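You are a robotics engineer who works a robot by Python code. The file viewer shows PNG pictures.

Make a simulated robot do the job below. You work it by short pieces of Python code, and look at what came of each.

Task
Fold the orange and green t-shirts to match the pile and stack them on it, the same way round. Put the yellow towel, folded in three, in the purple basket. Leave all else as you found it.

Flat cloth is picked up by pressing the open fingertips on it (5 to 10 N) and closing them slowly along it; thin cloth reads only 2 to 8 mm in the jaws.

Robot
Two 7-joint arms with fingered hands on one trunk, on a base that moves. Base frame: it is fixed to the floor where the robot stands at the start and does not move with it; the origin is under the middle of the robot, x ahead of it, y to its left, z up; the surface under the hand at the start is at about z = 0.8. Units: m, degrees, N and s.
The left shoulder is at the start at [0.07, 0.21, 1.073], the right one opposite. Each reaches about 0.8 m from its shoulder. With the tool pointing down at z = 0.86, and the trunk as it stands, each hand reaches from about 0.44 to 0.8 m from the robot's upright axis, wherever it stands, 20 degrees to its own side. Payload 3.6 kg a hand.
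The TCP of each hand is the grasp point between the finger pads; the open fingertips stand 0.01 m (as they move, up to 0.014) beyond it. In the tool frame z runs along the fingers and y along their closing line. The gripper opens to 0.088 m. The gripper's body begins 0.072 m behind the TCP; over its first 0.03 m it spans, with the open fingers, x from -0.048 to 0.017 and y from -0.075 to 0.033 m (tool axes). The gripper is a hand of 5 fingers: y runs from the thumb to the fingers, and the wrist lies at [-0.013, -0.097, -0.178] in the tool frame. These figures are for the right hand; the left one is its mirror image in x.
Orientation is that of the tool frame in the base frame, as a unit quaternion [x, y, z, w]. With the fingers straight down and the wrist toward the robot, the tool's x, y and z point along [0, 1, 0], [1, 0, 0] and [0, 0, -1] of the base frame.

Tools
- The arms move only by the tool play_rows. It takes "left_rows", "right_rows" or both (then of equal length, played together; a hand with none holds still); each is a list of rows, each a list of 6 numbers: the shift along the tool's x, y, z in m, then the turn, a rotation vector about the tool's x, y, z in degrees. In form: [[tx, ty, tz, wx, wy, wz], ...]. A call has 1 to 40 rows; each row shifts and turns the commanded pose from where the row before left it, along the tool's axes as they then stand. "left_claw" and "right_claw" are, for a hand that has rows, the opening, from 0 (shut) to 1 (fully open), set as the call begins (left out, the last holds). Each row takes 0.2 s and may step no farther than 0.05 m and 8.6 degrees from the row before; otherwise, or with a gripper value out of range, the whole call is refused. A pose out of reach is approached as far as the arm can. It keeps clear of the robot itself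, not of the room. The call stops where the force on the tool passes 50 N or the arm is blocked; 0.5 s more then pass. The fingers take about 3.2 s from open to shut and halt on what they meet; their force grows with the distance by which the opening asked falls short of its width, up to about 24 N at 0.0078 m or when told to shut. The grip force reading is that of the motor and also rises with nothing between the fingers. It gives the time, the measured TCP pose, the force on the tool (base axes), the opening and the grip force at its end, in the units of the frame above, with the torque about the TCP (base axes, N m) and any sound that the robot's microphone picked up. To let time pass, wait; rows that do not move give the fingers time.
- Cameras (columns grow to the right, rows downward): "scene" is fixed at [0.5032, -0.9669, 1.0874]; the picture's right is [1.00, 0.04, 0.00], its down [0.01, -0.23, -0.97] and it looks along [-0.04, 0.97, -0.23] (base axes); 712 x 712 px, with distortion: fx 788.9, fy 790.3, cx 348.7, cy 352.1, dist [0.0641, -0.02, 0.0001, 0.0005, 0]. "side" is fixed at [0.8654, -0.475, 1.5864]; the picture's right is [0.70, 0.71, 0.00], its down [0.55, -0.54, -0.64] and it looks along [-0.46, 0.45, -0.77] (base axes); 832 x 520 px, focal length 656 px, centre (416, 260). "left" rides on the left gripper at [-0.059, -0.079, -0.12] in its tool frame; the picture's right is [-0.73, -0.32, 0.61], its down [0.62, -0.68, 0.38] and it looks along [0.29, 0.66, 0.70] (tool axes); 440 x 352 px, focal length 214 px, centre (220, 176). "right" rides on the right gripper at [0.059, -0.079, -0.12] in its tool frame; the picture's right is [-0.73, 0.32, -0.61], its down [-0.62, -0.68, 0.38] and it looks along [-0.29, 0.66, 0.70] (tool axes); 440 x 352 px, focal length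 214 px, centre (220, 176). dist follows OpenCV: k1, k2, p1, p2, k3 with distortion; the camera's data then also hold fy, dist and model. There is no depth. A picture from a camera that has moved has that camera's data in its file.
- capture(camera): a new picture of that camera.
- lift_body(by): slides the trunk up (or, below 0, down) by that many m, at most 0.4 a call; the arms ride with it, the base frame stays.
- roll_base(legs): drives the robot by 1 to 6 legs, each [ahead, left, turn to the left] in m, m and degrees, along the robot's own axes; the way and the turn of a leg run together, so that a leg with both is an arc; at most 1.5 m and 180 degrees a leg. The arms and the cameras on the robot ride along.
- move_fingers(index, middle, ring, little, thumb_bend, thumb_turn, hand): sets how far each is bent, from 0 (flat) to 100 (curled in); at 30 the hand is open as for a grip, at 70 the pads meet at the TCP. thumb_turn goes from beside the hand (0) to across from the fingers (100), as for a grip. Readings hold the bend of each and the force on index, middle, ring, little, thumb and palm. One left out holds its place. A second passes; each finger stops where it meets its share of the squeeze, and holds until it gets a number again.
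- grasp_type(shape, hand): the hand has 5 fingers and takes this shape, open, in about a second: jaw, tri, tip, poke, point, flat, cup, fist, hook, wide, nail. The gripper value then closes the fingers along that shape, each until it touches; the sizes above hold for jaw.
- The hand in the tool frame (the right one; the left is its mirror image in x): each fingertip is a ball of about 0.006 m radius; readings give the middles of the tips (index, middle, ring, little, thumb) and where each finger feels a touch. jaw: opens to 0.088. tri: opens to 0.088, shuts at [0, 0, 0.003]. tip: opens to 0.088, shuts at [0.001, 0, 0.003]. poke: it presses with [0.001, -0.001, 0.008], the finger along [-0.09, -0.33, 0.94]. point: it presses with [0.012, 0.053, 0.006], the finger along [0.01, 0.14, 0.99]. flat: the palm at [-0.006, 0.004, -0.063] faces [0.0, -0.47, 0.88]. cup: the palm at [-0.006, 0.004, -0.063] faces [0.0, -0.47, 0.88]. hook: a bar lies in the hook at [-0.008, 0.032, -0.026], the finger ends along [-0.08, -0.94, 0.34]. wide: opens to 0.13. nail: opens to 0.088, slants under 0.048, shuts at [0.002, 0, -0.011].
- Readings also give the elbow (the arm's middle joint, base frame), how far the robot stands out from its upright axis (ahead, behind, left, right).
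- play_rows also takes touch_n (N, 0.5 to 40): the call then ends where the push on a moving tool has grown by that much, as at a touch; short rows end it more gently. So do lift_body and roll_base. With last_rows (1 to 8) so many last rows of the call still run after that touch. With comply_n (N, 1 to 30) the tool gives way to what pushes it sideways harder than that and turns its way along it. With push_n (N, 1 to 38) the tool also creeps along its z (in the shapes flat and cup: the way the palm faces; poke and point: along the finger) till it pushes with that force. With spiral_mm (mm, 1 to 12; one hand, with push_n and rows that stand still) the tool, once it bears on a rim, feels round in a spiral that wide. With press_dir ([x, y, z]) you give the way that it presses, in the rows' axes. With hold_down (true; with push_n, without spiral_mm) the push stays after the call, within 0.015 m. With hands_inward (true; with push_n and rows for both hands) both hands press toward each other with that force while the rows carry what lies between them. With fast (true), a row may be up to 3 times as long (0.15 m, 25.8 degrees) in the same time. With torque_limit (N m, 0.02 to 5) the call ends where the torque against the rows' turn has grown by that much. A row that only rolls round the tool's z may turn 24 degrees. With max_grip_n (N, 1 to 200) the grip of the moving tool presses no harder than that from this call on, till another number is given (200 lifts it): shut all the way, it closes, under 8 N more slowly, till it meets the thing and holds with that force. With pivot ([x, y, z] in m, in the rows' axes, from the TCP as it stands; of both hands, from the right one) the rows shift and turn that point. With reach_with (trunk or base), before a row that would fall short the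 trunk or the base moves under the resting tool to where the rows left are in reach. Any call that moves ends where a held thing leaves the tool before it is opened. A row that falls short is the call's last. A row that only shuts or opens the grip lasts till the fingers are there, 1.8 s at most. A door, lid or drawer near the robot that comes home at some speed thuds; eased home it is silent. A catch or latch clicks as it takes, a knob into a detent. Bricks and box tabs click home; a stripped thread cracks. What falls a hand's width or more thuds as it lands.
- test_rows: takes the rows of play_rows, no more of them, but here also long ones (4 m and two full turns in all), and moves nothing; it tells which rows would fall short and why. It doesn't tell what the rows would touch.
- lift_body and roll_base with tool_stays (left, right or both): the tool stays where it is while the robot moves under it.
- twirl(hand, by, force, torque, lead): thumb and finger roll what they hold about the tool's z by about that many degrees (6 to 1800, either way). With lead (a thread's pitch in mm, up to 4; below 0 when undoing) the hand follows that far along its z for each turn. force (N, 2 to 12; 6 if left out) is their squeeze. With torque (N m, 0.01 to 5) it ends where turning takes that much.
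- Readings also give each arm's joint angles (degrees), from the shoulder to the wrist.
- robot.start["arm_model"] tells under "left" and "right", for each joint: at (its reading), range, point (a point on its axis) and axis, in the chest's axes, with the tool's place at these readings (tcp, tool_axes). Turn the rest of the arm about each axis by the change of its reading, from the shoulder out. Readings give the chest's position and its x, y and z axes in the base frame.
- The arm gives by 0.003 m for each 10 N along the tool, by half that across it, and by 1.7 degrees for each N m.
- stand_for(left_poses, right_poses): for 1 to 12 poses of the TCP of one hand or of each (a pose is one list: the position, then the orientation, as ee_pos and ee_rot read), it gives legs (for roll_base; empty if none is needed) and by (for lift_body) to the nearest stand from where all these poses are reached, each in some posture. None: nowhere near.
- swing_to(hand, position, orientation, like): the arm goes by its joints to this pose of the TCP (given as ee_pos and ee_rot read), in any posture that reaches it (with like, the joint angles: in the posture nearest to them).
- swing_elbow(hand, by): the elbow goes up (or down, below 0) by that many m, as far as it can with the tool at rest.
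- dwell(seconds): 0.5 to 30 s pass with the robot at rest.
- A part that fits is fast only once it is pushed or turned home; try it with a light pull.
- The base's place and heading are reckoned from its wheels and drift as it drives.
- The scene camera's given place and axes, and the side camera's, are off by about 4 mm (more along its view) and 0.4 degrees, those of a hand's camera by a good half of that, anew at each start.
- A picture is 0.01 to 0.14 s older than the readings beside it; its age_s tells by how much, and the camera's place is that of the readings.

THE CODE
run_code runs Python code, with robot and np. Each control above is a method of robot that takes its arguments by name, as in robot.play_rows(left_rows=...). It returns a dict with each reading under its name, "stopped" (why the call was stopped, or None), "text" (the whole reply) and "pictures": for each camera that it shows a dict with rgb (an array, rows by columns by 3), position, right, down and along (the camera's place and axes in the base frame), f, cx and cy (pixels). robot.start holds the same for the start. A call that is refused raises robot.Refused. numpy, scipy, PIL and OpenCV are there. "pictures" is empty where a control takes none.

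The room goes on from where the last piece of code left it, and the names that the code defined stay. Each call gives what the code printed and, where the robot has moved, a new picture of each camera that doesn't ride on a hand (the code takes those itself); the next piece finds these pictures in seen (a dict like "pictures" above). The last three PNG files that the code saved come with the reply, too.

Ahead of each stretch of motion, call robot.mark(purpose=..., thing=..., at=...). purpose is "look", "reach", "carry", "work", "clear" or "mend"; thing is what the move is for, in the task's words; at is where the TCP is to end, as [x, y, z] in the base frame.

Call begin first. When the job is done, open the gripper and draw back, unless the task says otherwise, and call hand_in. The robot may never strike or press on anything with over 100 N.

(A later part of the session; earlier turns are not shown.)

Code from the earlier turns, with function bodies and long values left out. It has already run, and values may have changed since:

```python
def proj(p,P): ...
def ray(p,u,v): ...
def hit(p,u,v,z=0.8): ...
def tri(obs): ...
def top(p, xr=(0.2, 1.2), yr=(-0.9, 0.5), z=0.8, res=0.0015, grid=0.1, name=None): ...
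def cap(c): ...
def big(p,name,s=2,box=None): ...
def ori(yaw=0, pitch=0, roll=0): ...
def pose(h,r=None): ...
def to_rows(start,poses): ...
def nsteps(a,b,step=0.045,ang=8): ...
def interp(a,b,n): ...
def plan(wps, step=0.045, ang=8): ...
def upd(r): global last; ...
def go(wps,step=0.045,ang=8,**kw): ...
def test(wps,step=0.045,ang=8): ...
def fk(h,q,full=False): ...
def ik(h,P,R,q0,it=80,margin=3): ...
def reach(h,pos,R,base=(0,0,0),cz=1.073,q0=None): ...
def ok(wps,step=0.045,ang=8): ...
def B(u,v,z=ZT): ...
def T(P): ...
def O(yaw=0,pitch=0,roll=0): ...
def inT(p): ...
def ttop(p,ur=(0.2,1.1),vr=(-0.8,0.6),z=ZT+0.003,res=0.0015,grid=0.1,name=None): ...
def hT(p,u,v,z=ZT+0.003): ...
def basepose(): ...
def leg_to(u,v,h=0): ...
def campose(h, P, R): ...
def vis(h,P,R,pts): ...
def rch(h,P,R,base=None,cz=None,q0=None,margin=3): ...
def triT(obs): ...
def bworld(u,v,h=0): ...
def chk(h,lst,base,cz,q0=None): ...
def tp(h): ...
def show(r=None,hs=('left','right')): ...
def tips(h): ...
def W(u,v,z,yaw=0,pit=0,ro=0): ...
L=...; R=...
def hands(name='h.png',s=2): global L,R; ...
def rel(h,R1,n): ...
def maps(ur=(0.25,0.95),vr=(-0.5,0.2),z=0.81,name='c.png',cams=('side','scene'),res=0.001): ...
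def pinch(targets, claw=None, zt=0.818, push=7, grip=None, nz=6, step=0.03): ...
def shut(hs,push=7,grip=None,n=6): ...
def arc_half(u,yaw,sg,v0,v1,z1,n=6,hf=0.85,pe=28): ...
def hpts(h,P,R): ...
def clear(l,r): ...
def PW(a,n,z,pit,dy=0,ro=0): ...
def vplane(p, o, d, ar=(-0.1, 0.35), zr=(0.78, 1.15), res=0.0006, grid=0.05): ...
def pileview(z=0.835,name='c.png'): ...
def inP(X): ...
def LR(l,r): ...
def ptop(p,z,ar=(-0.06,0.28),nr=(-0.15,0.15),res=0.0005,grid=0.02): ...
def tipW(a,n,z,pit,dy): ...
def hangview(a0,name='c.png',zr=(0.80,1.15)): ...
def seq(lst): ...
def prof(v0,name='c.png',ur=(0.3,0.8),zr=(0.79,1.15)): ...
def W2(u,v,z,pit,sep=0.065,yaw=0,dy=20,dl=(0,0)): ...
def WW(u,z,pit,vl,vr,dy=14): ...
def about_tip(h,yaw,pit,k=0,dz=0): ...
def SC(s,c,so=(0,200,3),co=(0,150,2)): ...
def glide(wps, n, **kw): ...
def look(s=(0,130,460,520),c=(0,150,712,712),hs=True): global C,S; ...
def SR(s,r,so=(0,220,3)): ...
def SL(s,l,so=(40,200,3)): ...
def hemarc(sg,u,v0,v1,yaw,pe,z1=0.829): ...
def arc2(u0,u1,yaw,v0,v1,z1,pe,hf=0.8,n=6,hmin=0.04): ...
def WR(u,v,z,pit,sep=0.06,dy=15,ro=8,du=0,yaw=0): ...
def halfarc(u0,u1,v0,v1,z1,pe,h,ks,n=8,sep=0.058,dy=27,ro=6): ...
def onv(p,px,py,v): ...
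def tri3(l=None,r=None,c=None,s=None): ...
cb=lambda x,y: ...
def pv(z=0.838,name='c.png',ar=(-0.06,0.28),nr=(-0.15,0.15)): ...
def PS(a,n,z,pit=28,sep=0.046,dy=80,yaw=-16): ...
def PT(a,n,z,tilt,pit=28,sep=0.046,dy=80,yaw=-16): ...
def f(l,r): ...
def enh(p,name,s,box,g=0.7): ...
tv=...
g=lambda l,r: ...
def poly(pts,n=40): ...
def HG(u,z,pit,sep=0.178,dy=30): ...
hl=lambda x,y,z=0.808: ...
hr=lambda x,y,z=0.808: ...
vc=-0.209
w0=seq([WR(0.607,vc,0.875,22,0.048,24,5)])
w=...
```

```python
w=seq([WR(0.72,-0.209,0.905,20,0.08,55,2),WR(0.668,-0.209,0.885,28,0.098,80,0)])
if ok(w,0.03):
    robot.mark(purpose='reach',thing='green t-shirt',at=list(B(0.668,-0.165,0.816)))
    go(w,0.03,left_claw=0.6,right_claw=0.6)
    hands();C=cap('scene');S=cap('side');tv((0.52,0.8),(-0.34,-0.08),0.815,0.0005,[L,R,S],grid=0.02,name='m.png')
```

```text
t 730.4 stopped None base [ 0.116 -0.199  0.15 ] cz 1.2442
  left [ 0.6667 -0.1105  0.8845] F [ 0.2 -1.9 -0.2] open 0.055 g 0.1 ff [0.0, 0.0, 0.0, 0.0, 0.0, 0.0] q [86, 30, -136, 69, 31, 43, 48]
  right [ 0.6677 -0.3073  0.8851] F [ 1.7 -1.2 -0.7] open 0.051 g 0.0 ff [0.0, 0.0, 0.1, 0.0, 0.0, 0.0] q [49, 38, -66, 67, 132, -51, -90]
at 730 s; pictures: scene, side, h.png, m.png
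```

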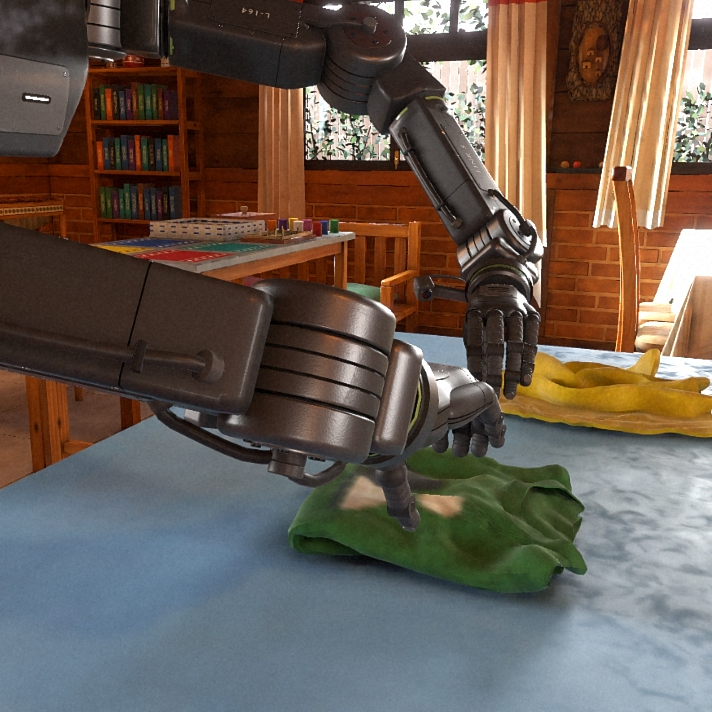

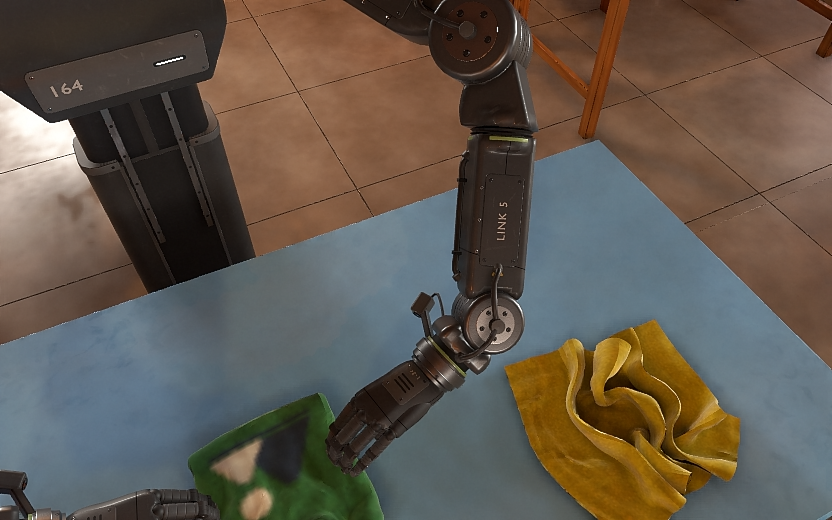

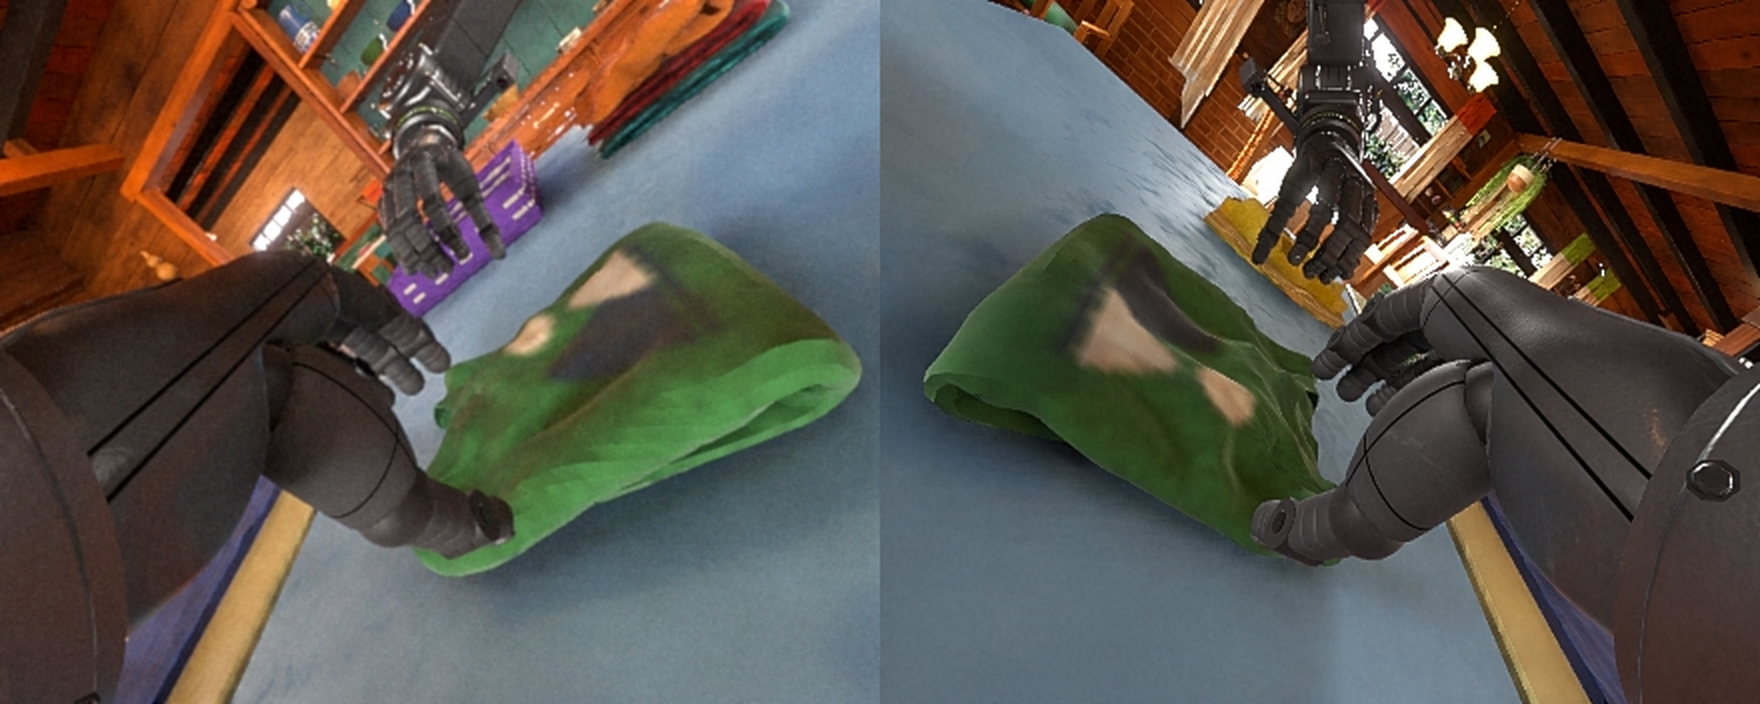

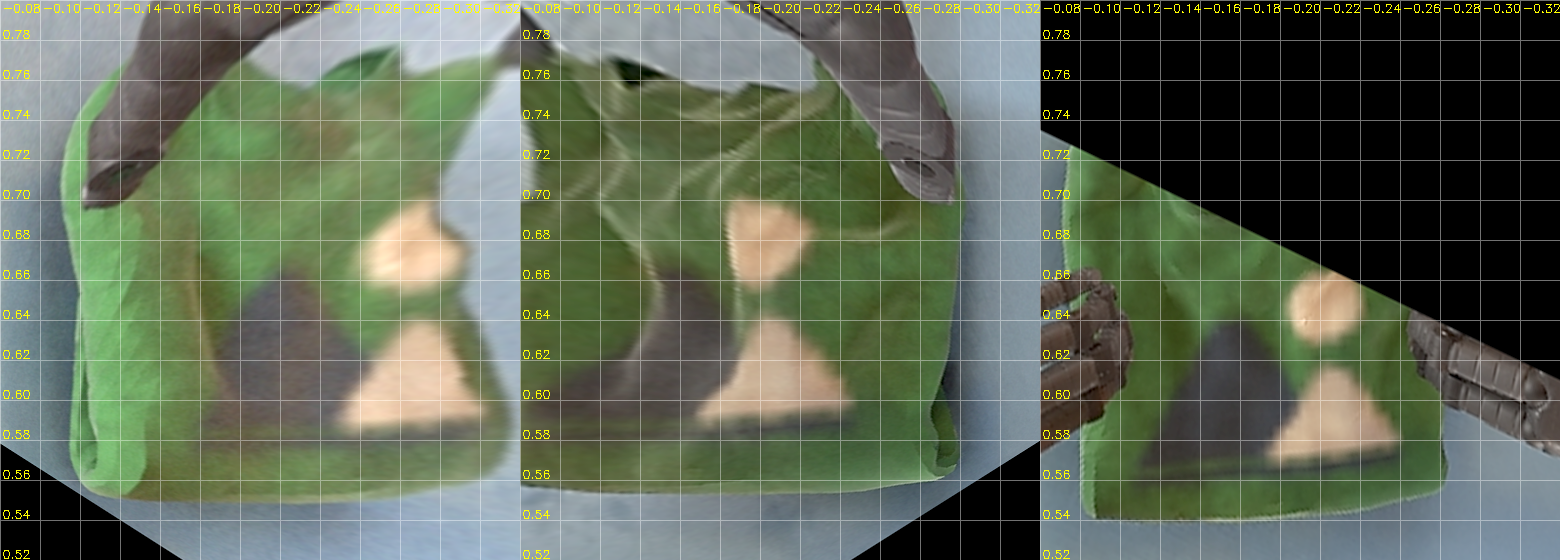

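```python
vc=-0.207;ug=0.668
w=seq([WR(ug,vc,0.85,28,0.080,80,0),WR(ug,vc,0.826,28,0.076,80,0)])
wend=WR(ug,-0.204,0.8155,28,0.044,80,0)
if ok({h:w[h]+[wend[h]] for h in w},0.02):
    go(w,0.02)
    print(tips('left')[[1,4]],tips('right')[[1,4]])
    w=WR(ug,-0.205,0.826,28,0.060,80,0)
    glide(w,4)
    print(tips('left')[[1,4]],tips('right')[[1,4]])
    hands()
```

```text
t 732.1 stopped None base [ 0.116 -0.199  0.15 ] cz 1.2443
  left [ 0.6683 -0.1321  0.8266] F [ 0.1 -1.8 -0.1] open 0.055 g 0.0 ff [0.0, 0.1, 0.0, 0.1, 0.0, 0.0] q [72, 25, -124, 55, 20, 44, 52]
  right [ 0.6672 -0.2831  0.8257] F [ 2.1 -2.5  1.4] open 0.0508 g 0.0 ff [0.0, 0.0, 0.0, 0.1, 1.7, 0.0] q [46, 29, -65, 55, 131, -52, -97]
[[ 0.6821 -0.1593  0.8388]
 [ 0.6641 -0.105   0.808 ]] [[ 0.6814 -0.2547  0.8382]
 [ 0.6625 -0.3107  0.8083]]
t 733.8 stopped None base [ 0.116 -0.199  0.15 ] cz 1.2442
  left [ 0.6691 -0.1443  0.8256] F [-0.7 -1.4  0.3] open 0.0517 g 0.0 ff [0.0, 0.0, 0.1, 0.1, 0.1, 0.1] q [71, 24, -124, 55, 20, 43, 52]
  right [ 0.6685 -0.2653  0.8258] F [ 1.9 -1.2 -0.2] open 0.0383 g 3.2 ff [0.0, 0.0, 0.0, 0.1, 0.0, 0.0] q [46, 28, -65, 55, 130, -51, -96]
[[ 0.6829 -0.1715  0.8377]
 [ 0.6645 -0.1161  0.808 ]] [[ 0.6817 -0.2425  0.8357]
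 [ 0.6636 -0.2836  0.8136]]
at 735 s; pictures: scene, side, h.png
```

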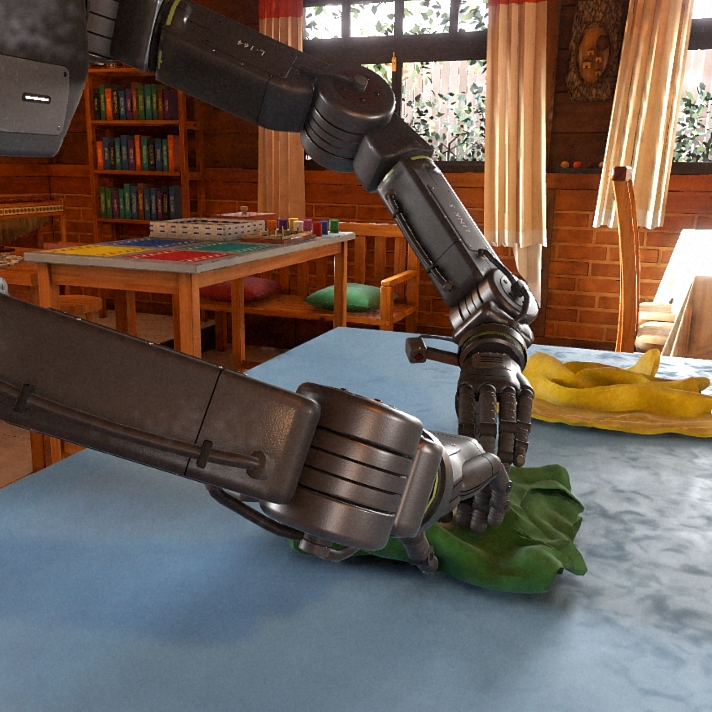

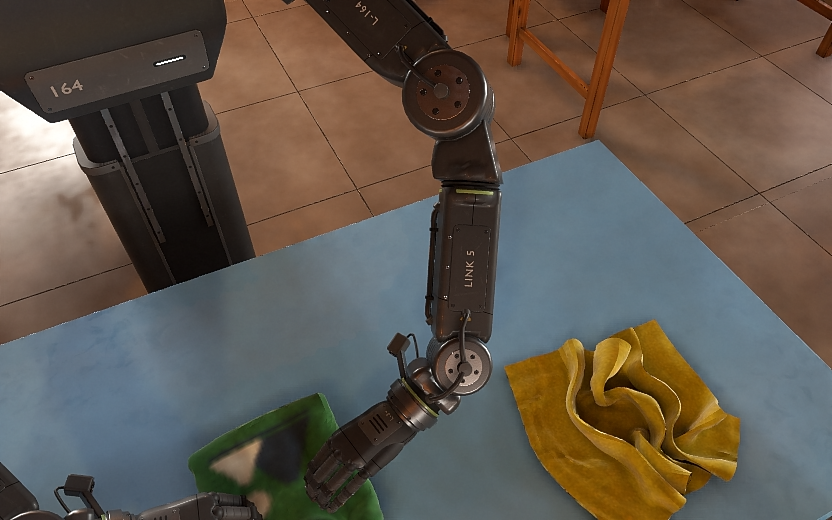

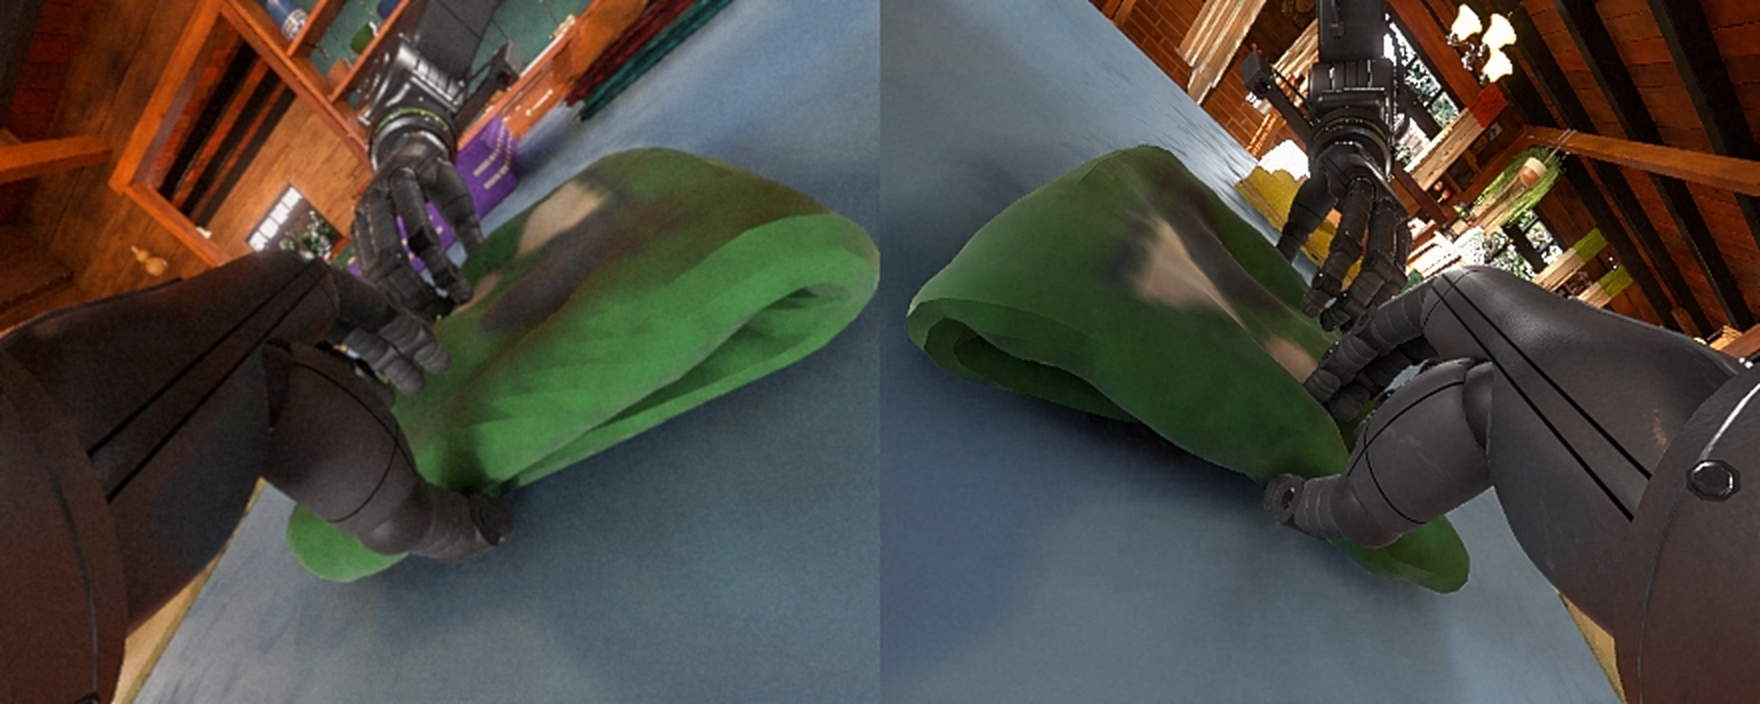

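```python
a={'left':W(ug,-0.149,0.8245,-80,28),'right':W(ug,-0.261,0.8205,80,28)}
b={'left':W(ug,-0.160,0.8155,-80,28),'right':W(ug,-0.248,0.8155,80,28)}
rows={h+'_rows':to_rows(pose(h),interp(pose(h),a[h],2)+interp(a[h],b[h],8)) for h in a}
upd(robot.play_rows(**rows,left_claw=0,right_claw=0,max_grip_n=14,touch_n=22));show()
print(tips('left')[[1,4]],tips('right')[[1,4]])
hands()
```

```text
t 737.3 stopped None base [ 0.116 -0.199  0.15 ] cz 1.2443
  left [ 0.6687 -0.1598  0.8186] F [ 1.1 -1.5  6.1] open 0.0 g 13.6 ff [0.0, 0.0, 0.0, 0.0, 0.1, 0.1] q [70, 22, -123, 53, 20, 42, 51]
  right [ 0.667 -0.249  0.817] F [ 1.9 -3.4  4.4] open 0.0035 g 13.9 ff [0.0, 0.0, 0.0, 0.1, 0.0, 0.0] q [45, 25, -65, 53, 129, -50, -97]
[[ 0.6796 -0.1625  0.8161]
 [ 0.667  -0.1491  0.8082]] [[ 0.6771 -0.2445  0.8171]
 [ 0.6645 -0.2542  0.8129]]
at 738 s; pictures: scene, side, h.png
```

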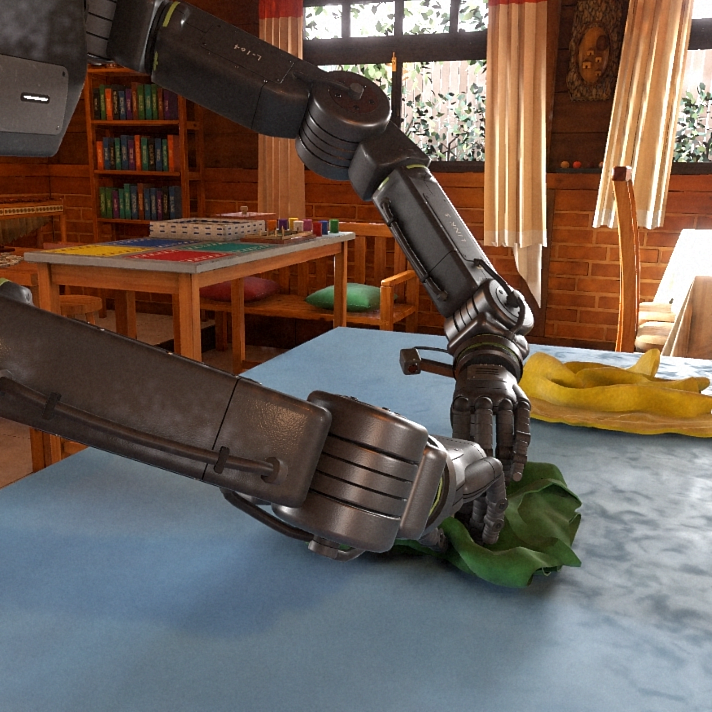

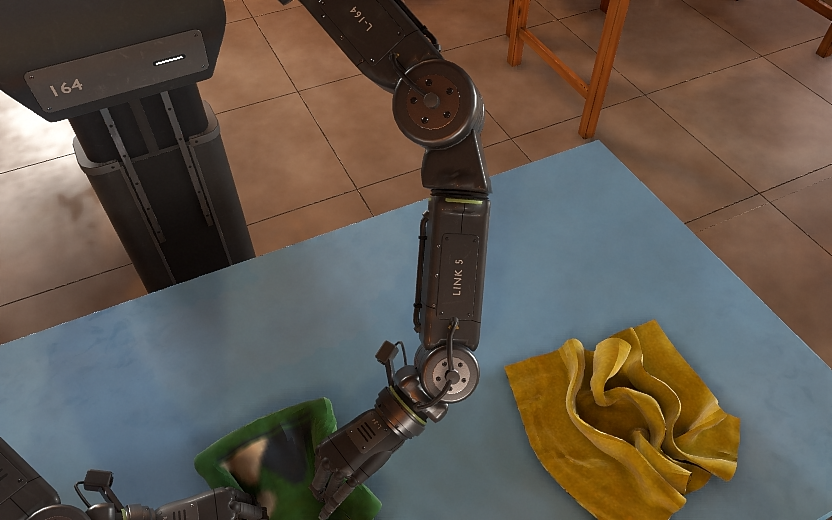

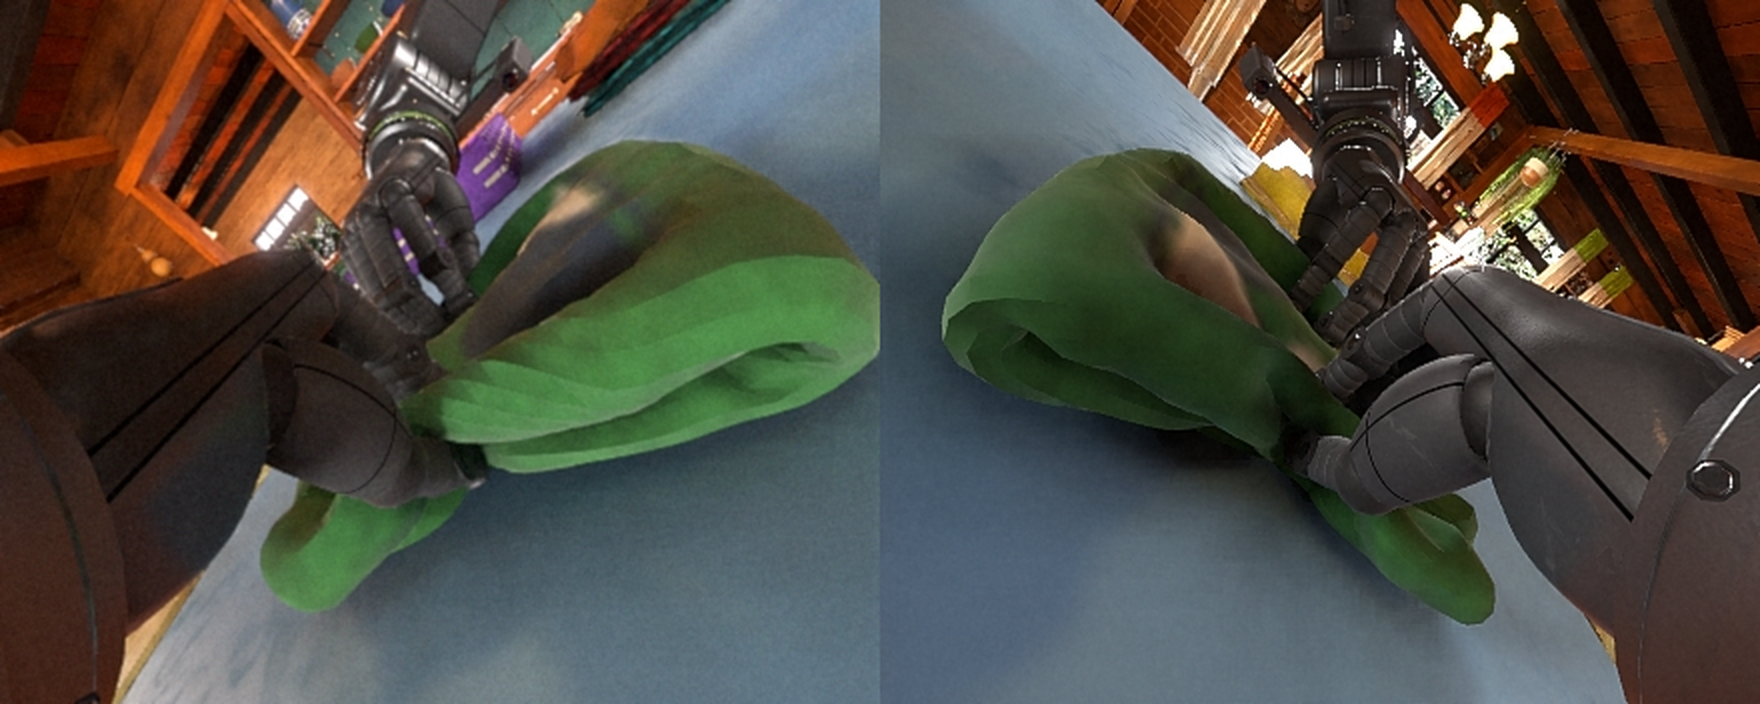

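```python
robot.mark(purpose='carry',thing='green t-shirt',at=list(PS(0.115,-0.013,0.895)['left'][0]))
w=seq([WR(ug-0.003,-0.204,0.84,28,0.045,80,0),WR(ug-0.015,-0.204,0.885,28,0.047,80,0)])
if ok(w,0.015):
    go(w,0.015)
    hands()
```

```text
t 739.8 stopped None base [ 0.116 -0.199  0.15 ] cz 1.2437
  left [ 0.6524 -0.1581  0.8831] F [ 0.  -2.2 -0.9] open 0.0 g 14.5 ff [0.0, 0.1, 0.0, 0.0, 0.0, 0.1] q [80, 30, -124, 74, 19, 32, 55]
  right [ 0.6537 -0.2502  0.8834] F [ 2.  -1.6 -1.4] open 0.0009 g 13.4 ff [0.1, 0.1, 0.0, 0.1, 0.0, 0.0] q [49, 35, -69, 73, 128, -44, -83]
at 740 s; pictures: scene, side, h.png
```

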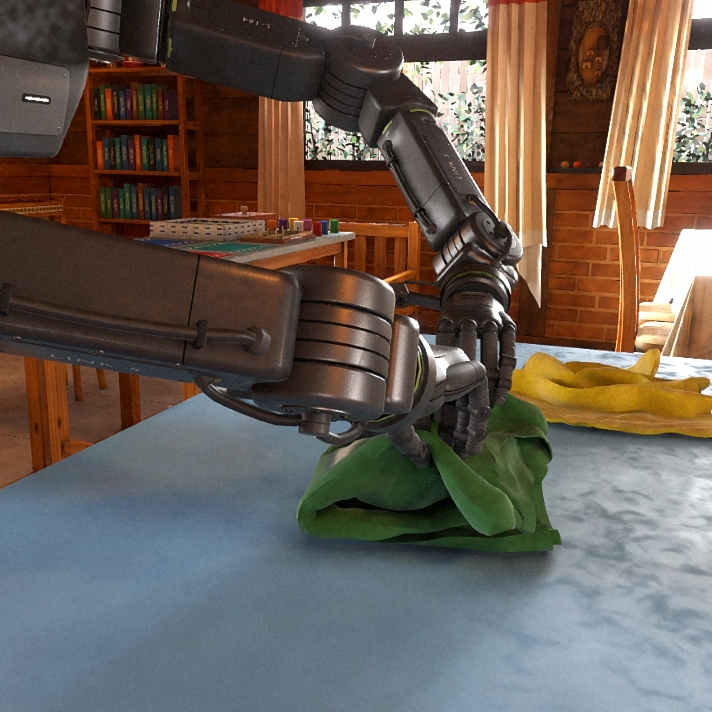

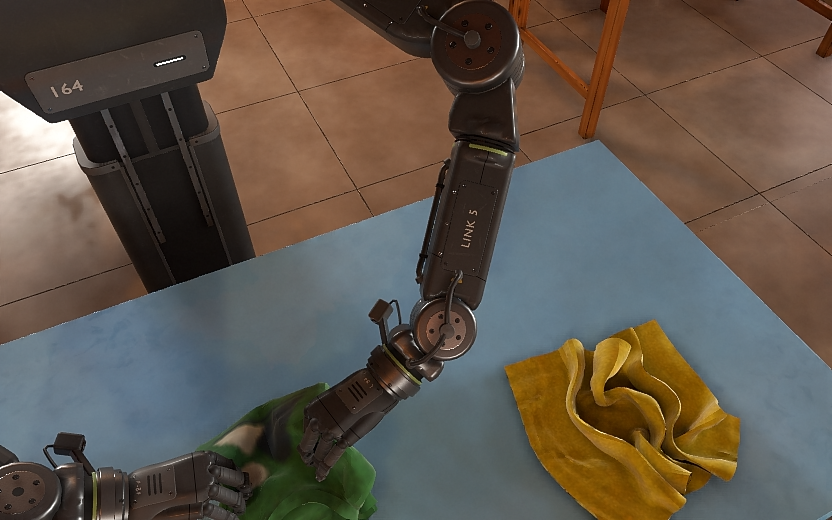

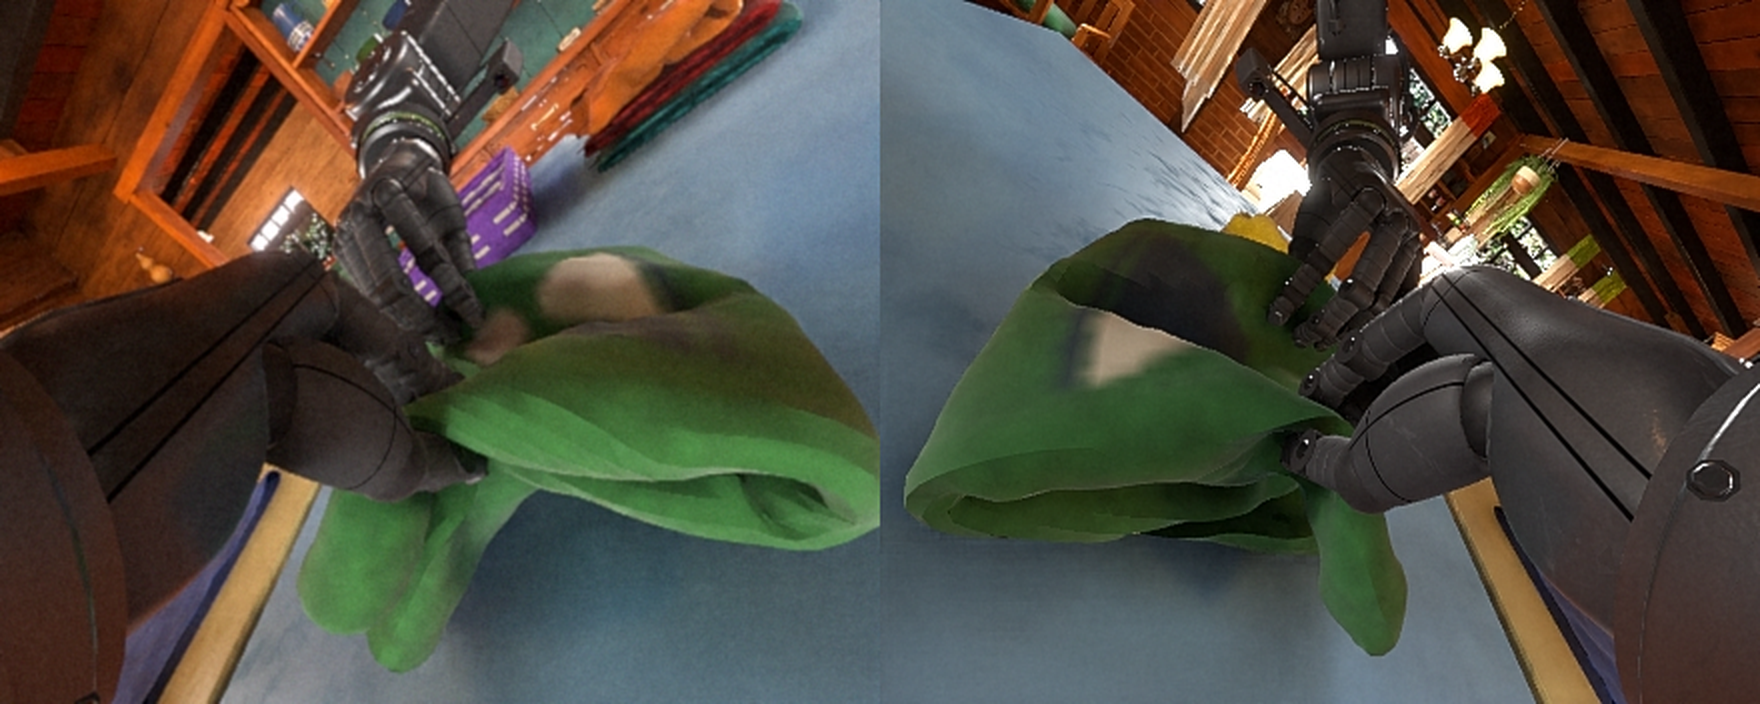

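```python
C=cap('scene');print([hT(C,*p,0.802)[:2] for p in [(385,543),(450,549),(553,551)]])
enh(C,'c0.png',4,(260,380,620,600),0.6)
robot.mark(purpose='mend',thing='green t-shirt',at=list(B(0.668,-0.25,0.83)))
w={'left':[W(0.657,-0.166,0.845,-80,28),W(0.662,-0.166,0.822,-80,28)],'right':[W(0.657,-0.26,0.862,80,28),W(0.662,-0.26,0.85,80,28)]}
if ok(w,0.012):
    go(w,0.012)
    hands();C=cap('scene');enh(C,'c.png',4,(260,380,620,600),0.6)
```

```text
[array([ 0.6119, -0.2187]), array([ 0.6611, -0.2099]), array([ 0.7341, -0.1842])]
t 742.9 stopped None base [ 0.116 -0.199  0.15 ] cz 1.2437
  left [ 0.6616 -0.1655  0.8241] F [-2.  -0.9  5.2] open 0.0 g 14.2 ff [0.0, 0.0, 0.0, 0.1, 0.0, 0.1] q [71, 23, -122, 57, 18, 39, 52]
  right [ 0.6618 -0.26    0.8509] F [ 1.4 -0.8 -0.2] open 0.0004 g 14.1 ff [0.1, 0.0, 0.0, 0.0, 0.0, 0.0] q [46, 32, -66, 64, 128, -47, -90]
at 745 s; pictures: scene, side, c0.png, h.png, c.png
```

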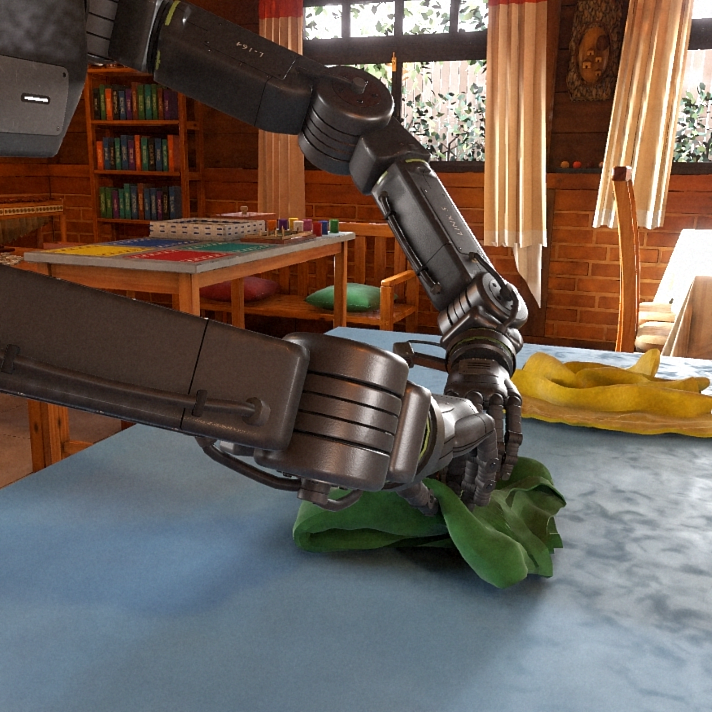

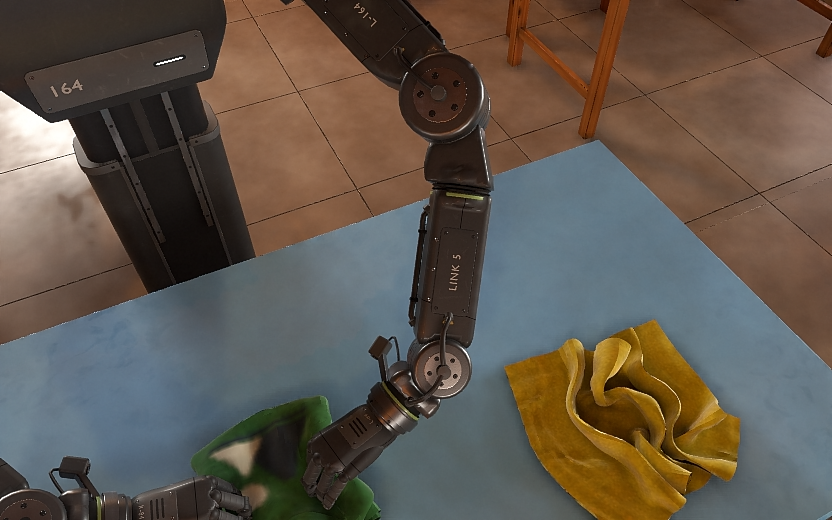

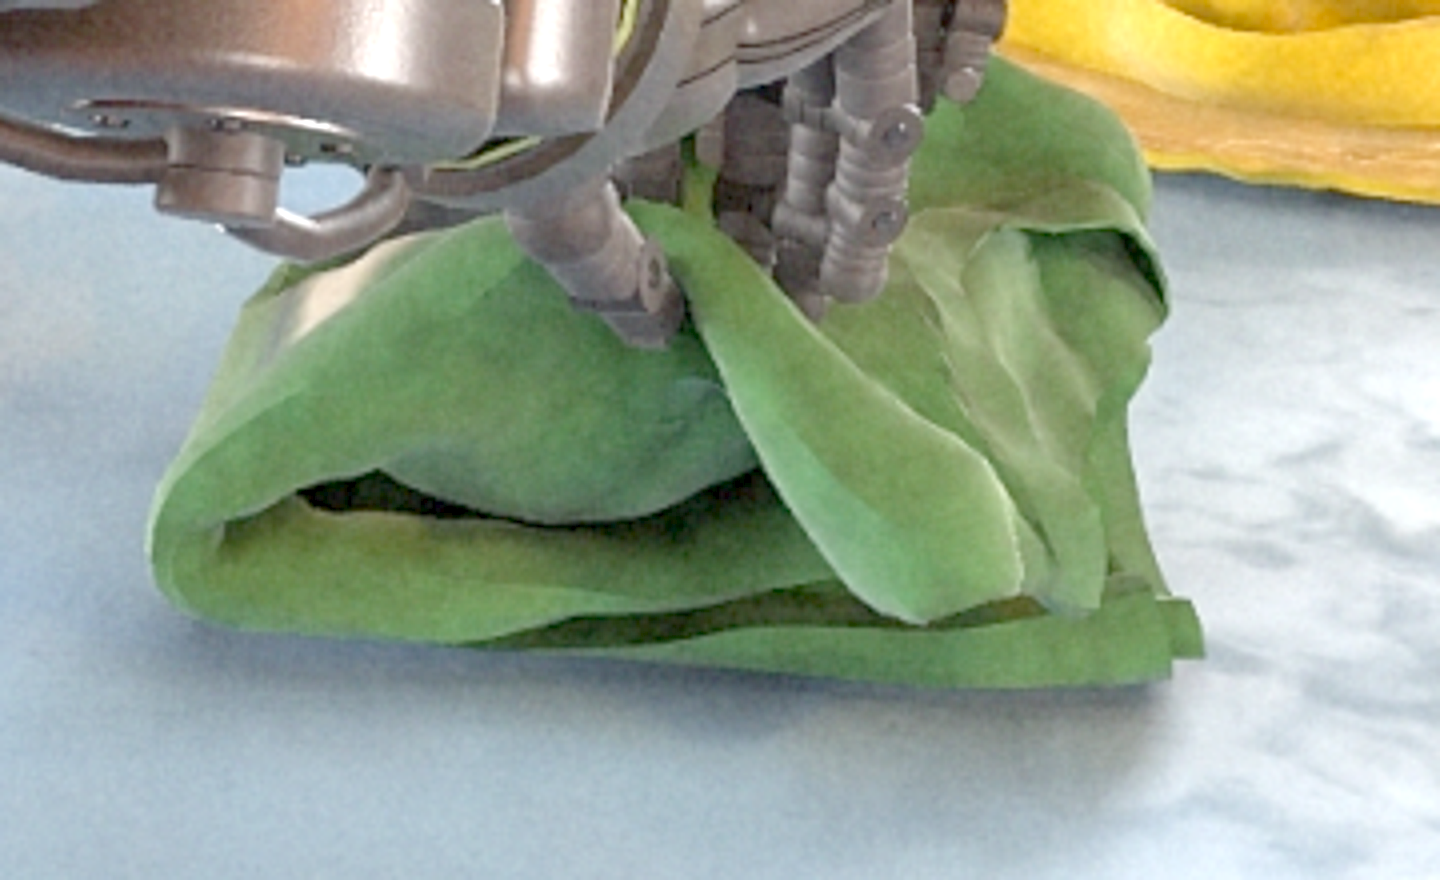

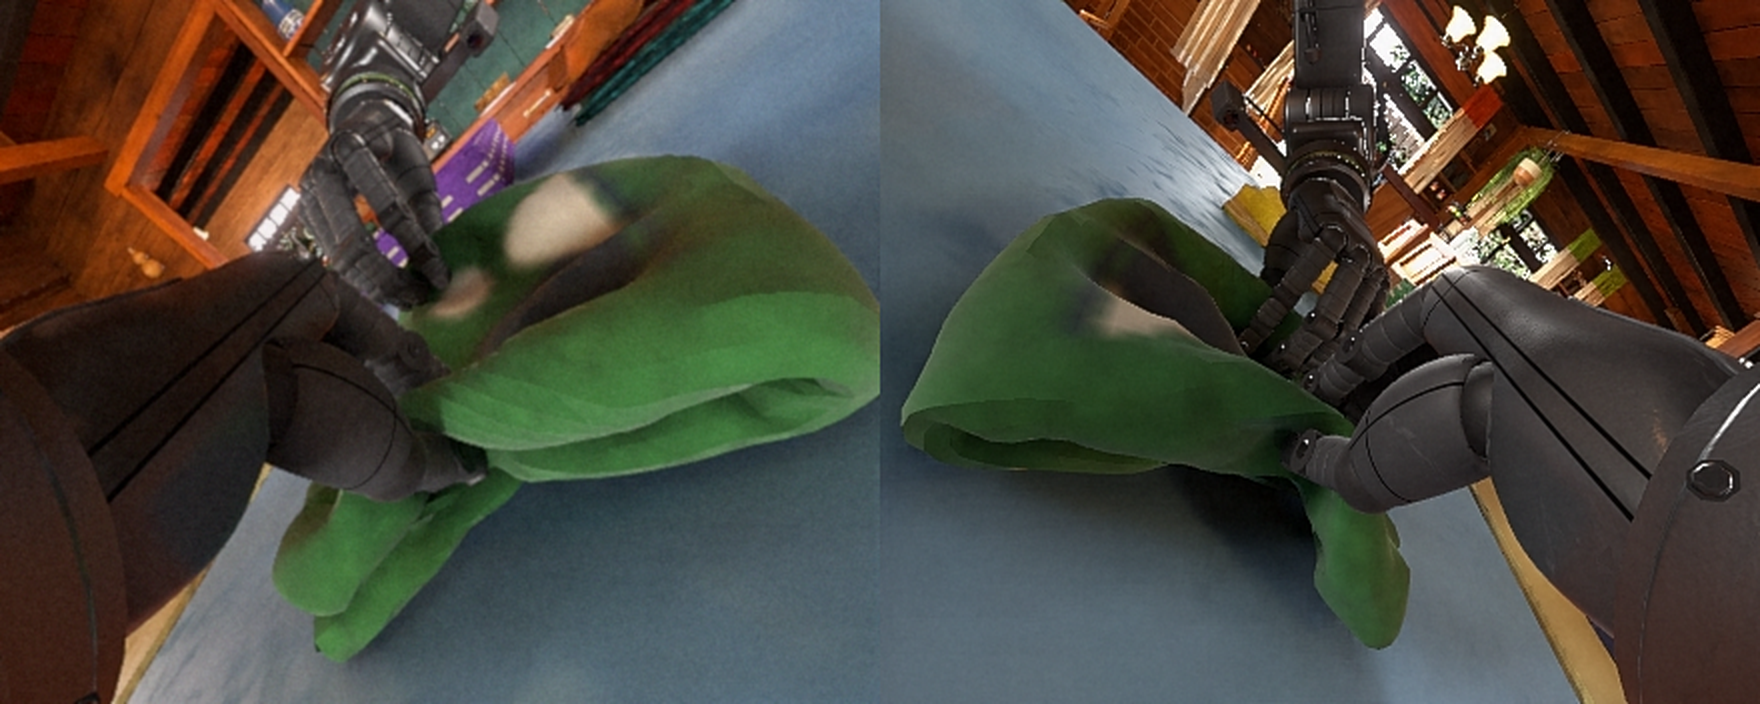

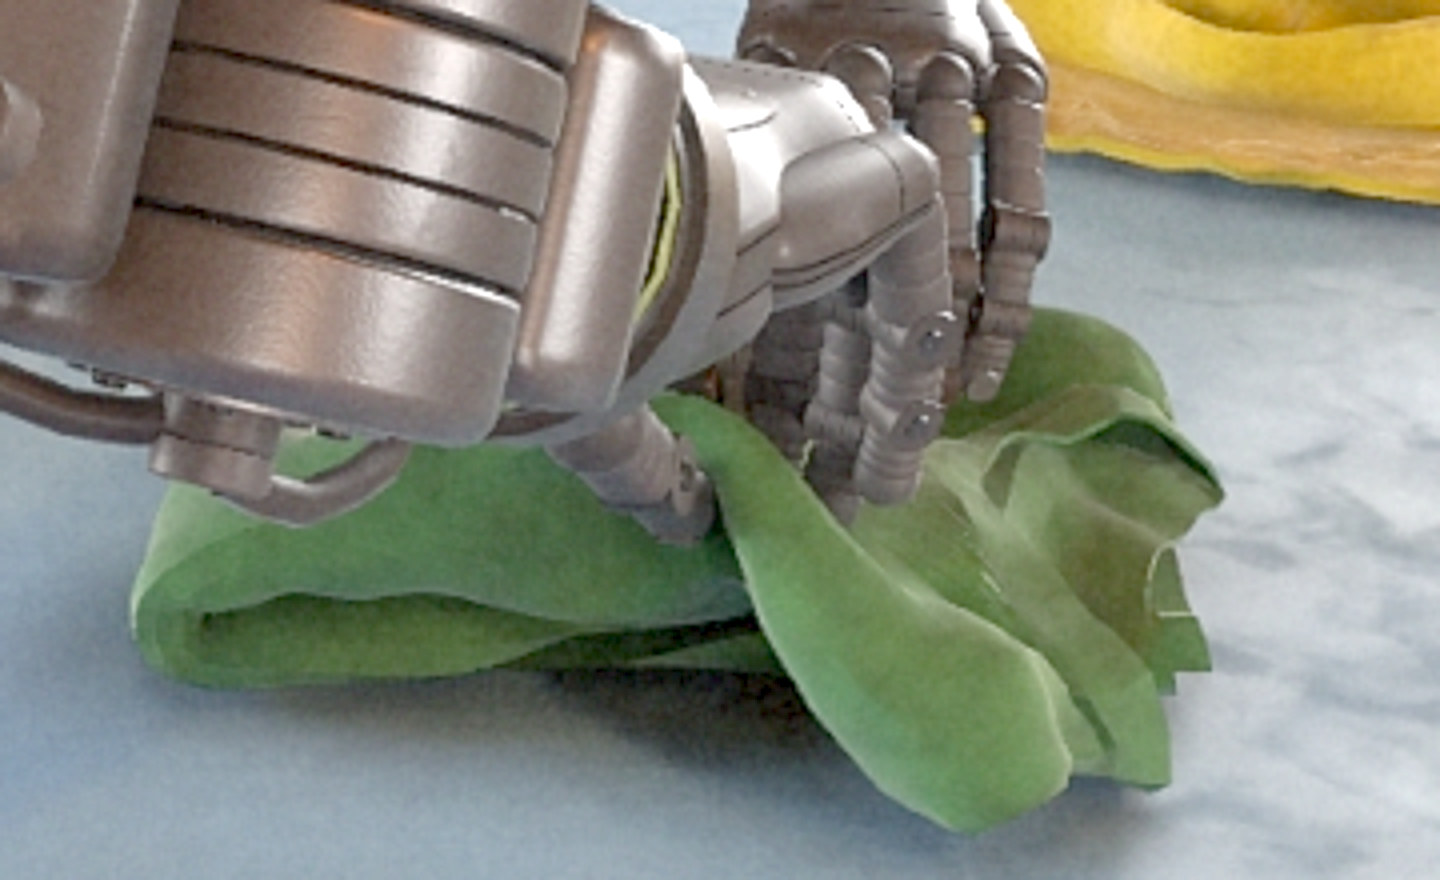

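```python
w={'left':[W(0.662,-0.155,0.835,-80,28),W(0.662,-0.125,0.824,-80,28)],'right':[W(0.662,-0.252,0.862,80,28),W(0.662,-0.222,0.858,80,28)]}
if ok(w,0.012):
    go(w,0.012)
    hands();C=cap('scene');enh(C,'c.png',4,(260,380,620,600),0.6);enh(R,'r.png',5,(0,90,300,352),0.5)
```

```text
t 749.7 stopped None base [ 0.116 -0.199  0.15 ] cz 1.2438
  left [ 0.662  -0.1252  0.8227] F [-0.  -3.   2.8] open 0.0 g 13.7 ff [0.0, 0.0, 0.1, 0.0, 0.0, 0.1] q [71, 27, -124, 57, 21, 43, 49]
  right [ 0.6625 -0.2226  0.8585] F [ 1.9 -1.6 -0.6] open 0.0004 g 13.8 ff [0.0, 0.0, 0.0, 0.0, 0.0, 0.0] q [49, 29, -70, 66, 128, -43, -86]
at 751 s; pictures: scene, side, h.png, c.png, r.png
```

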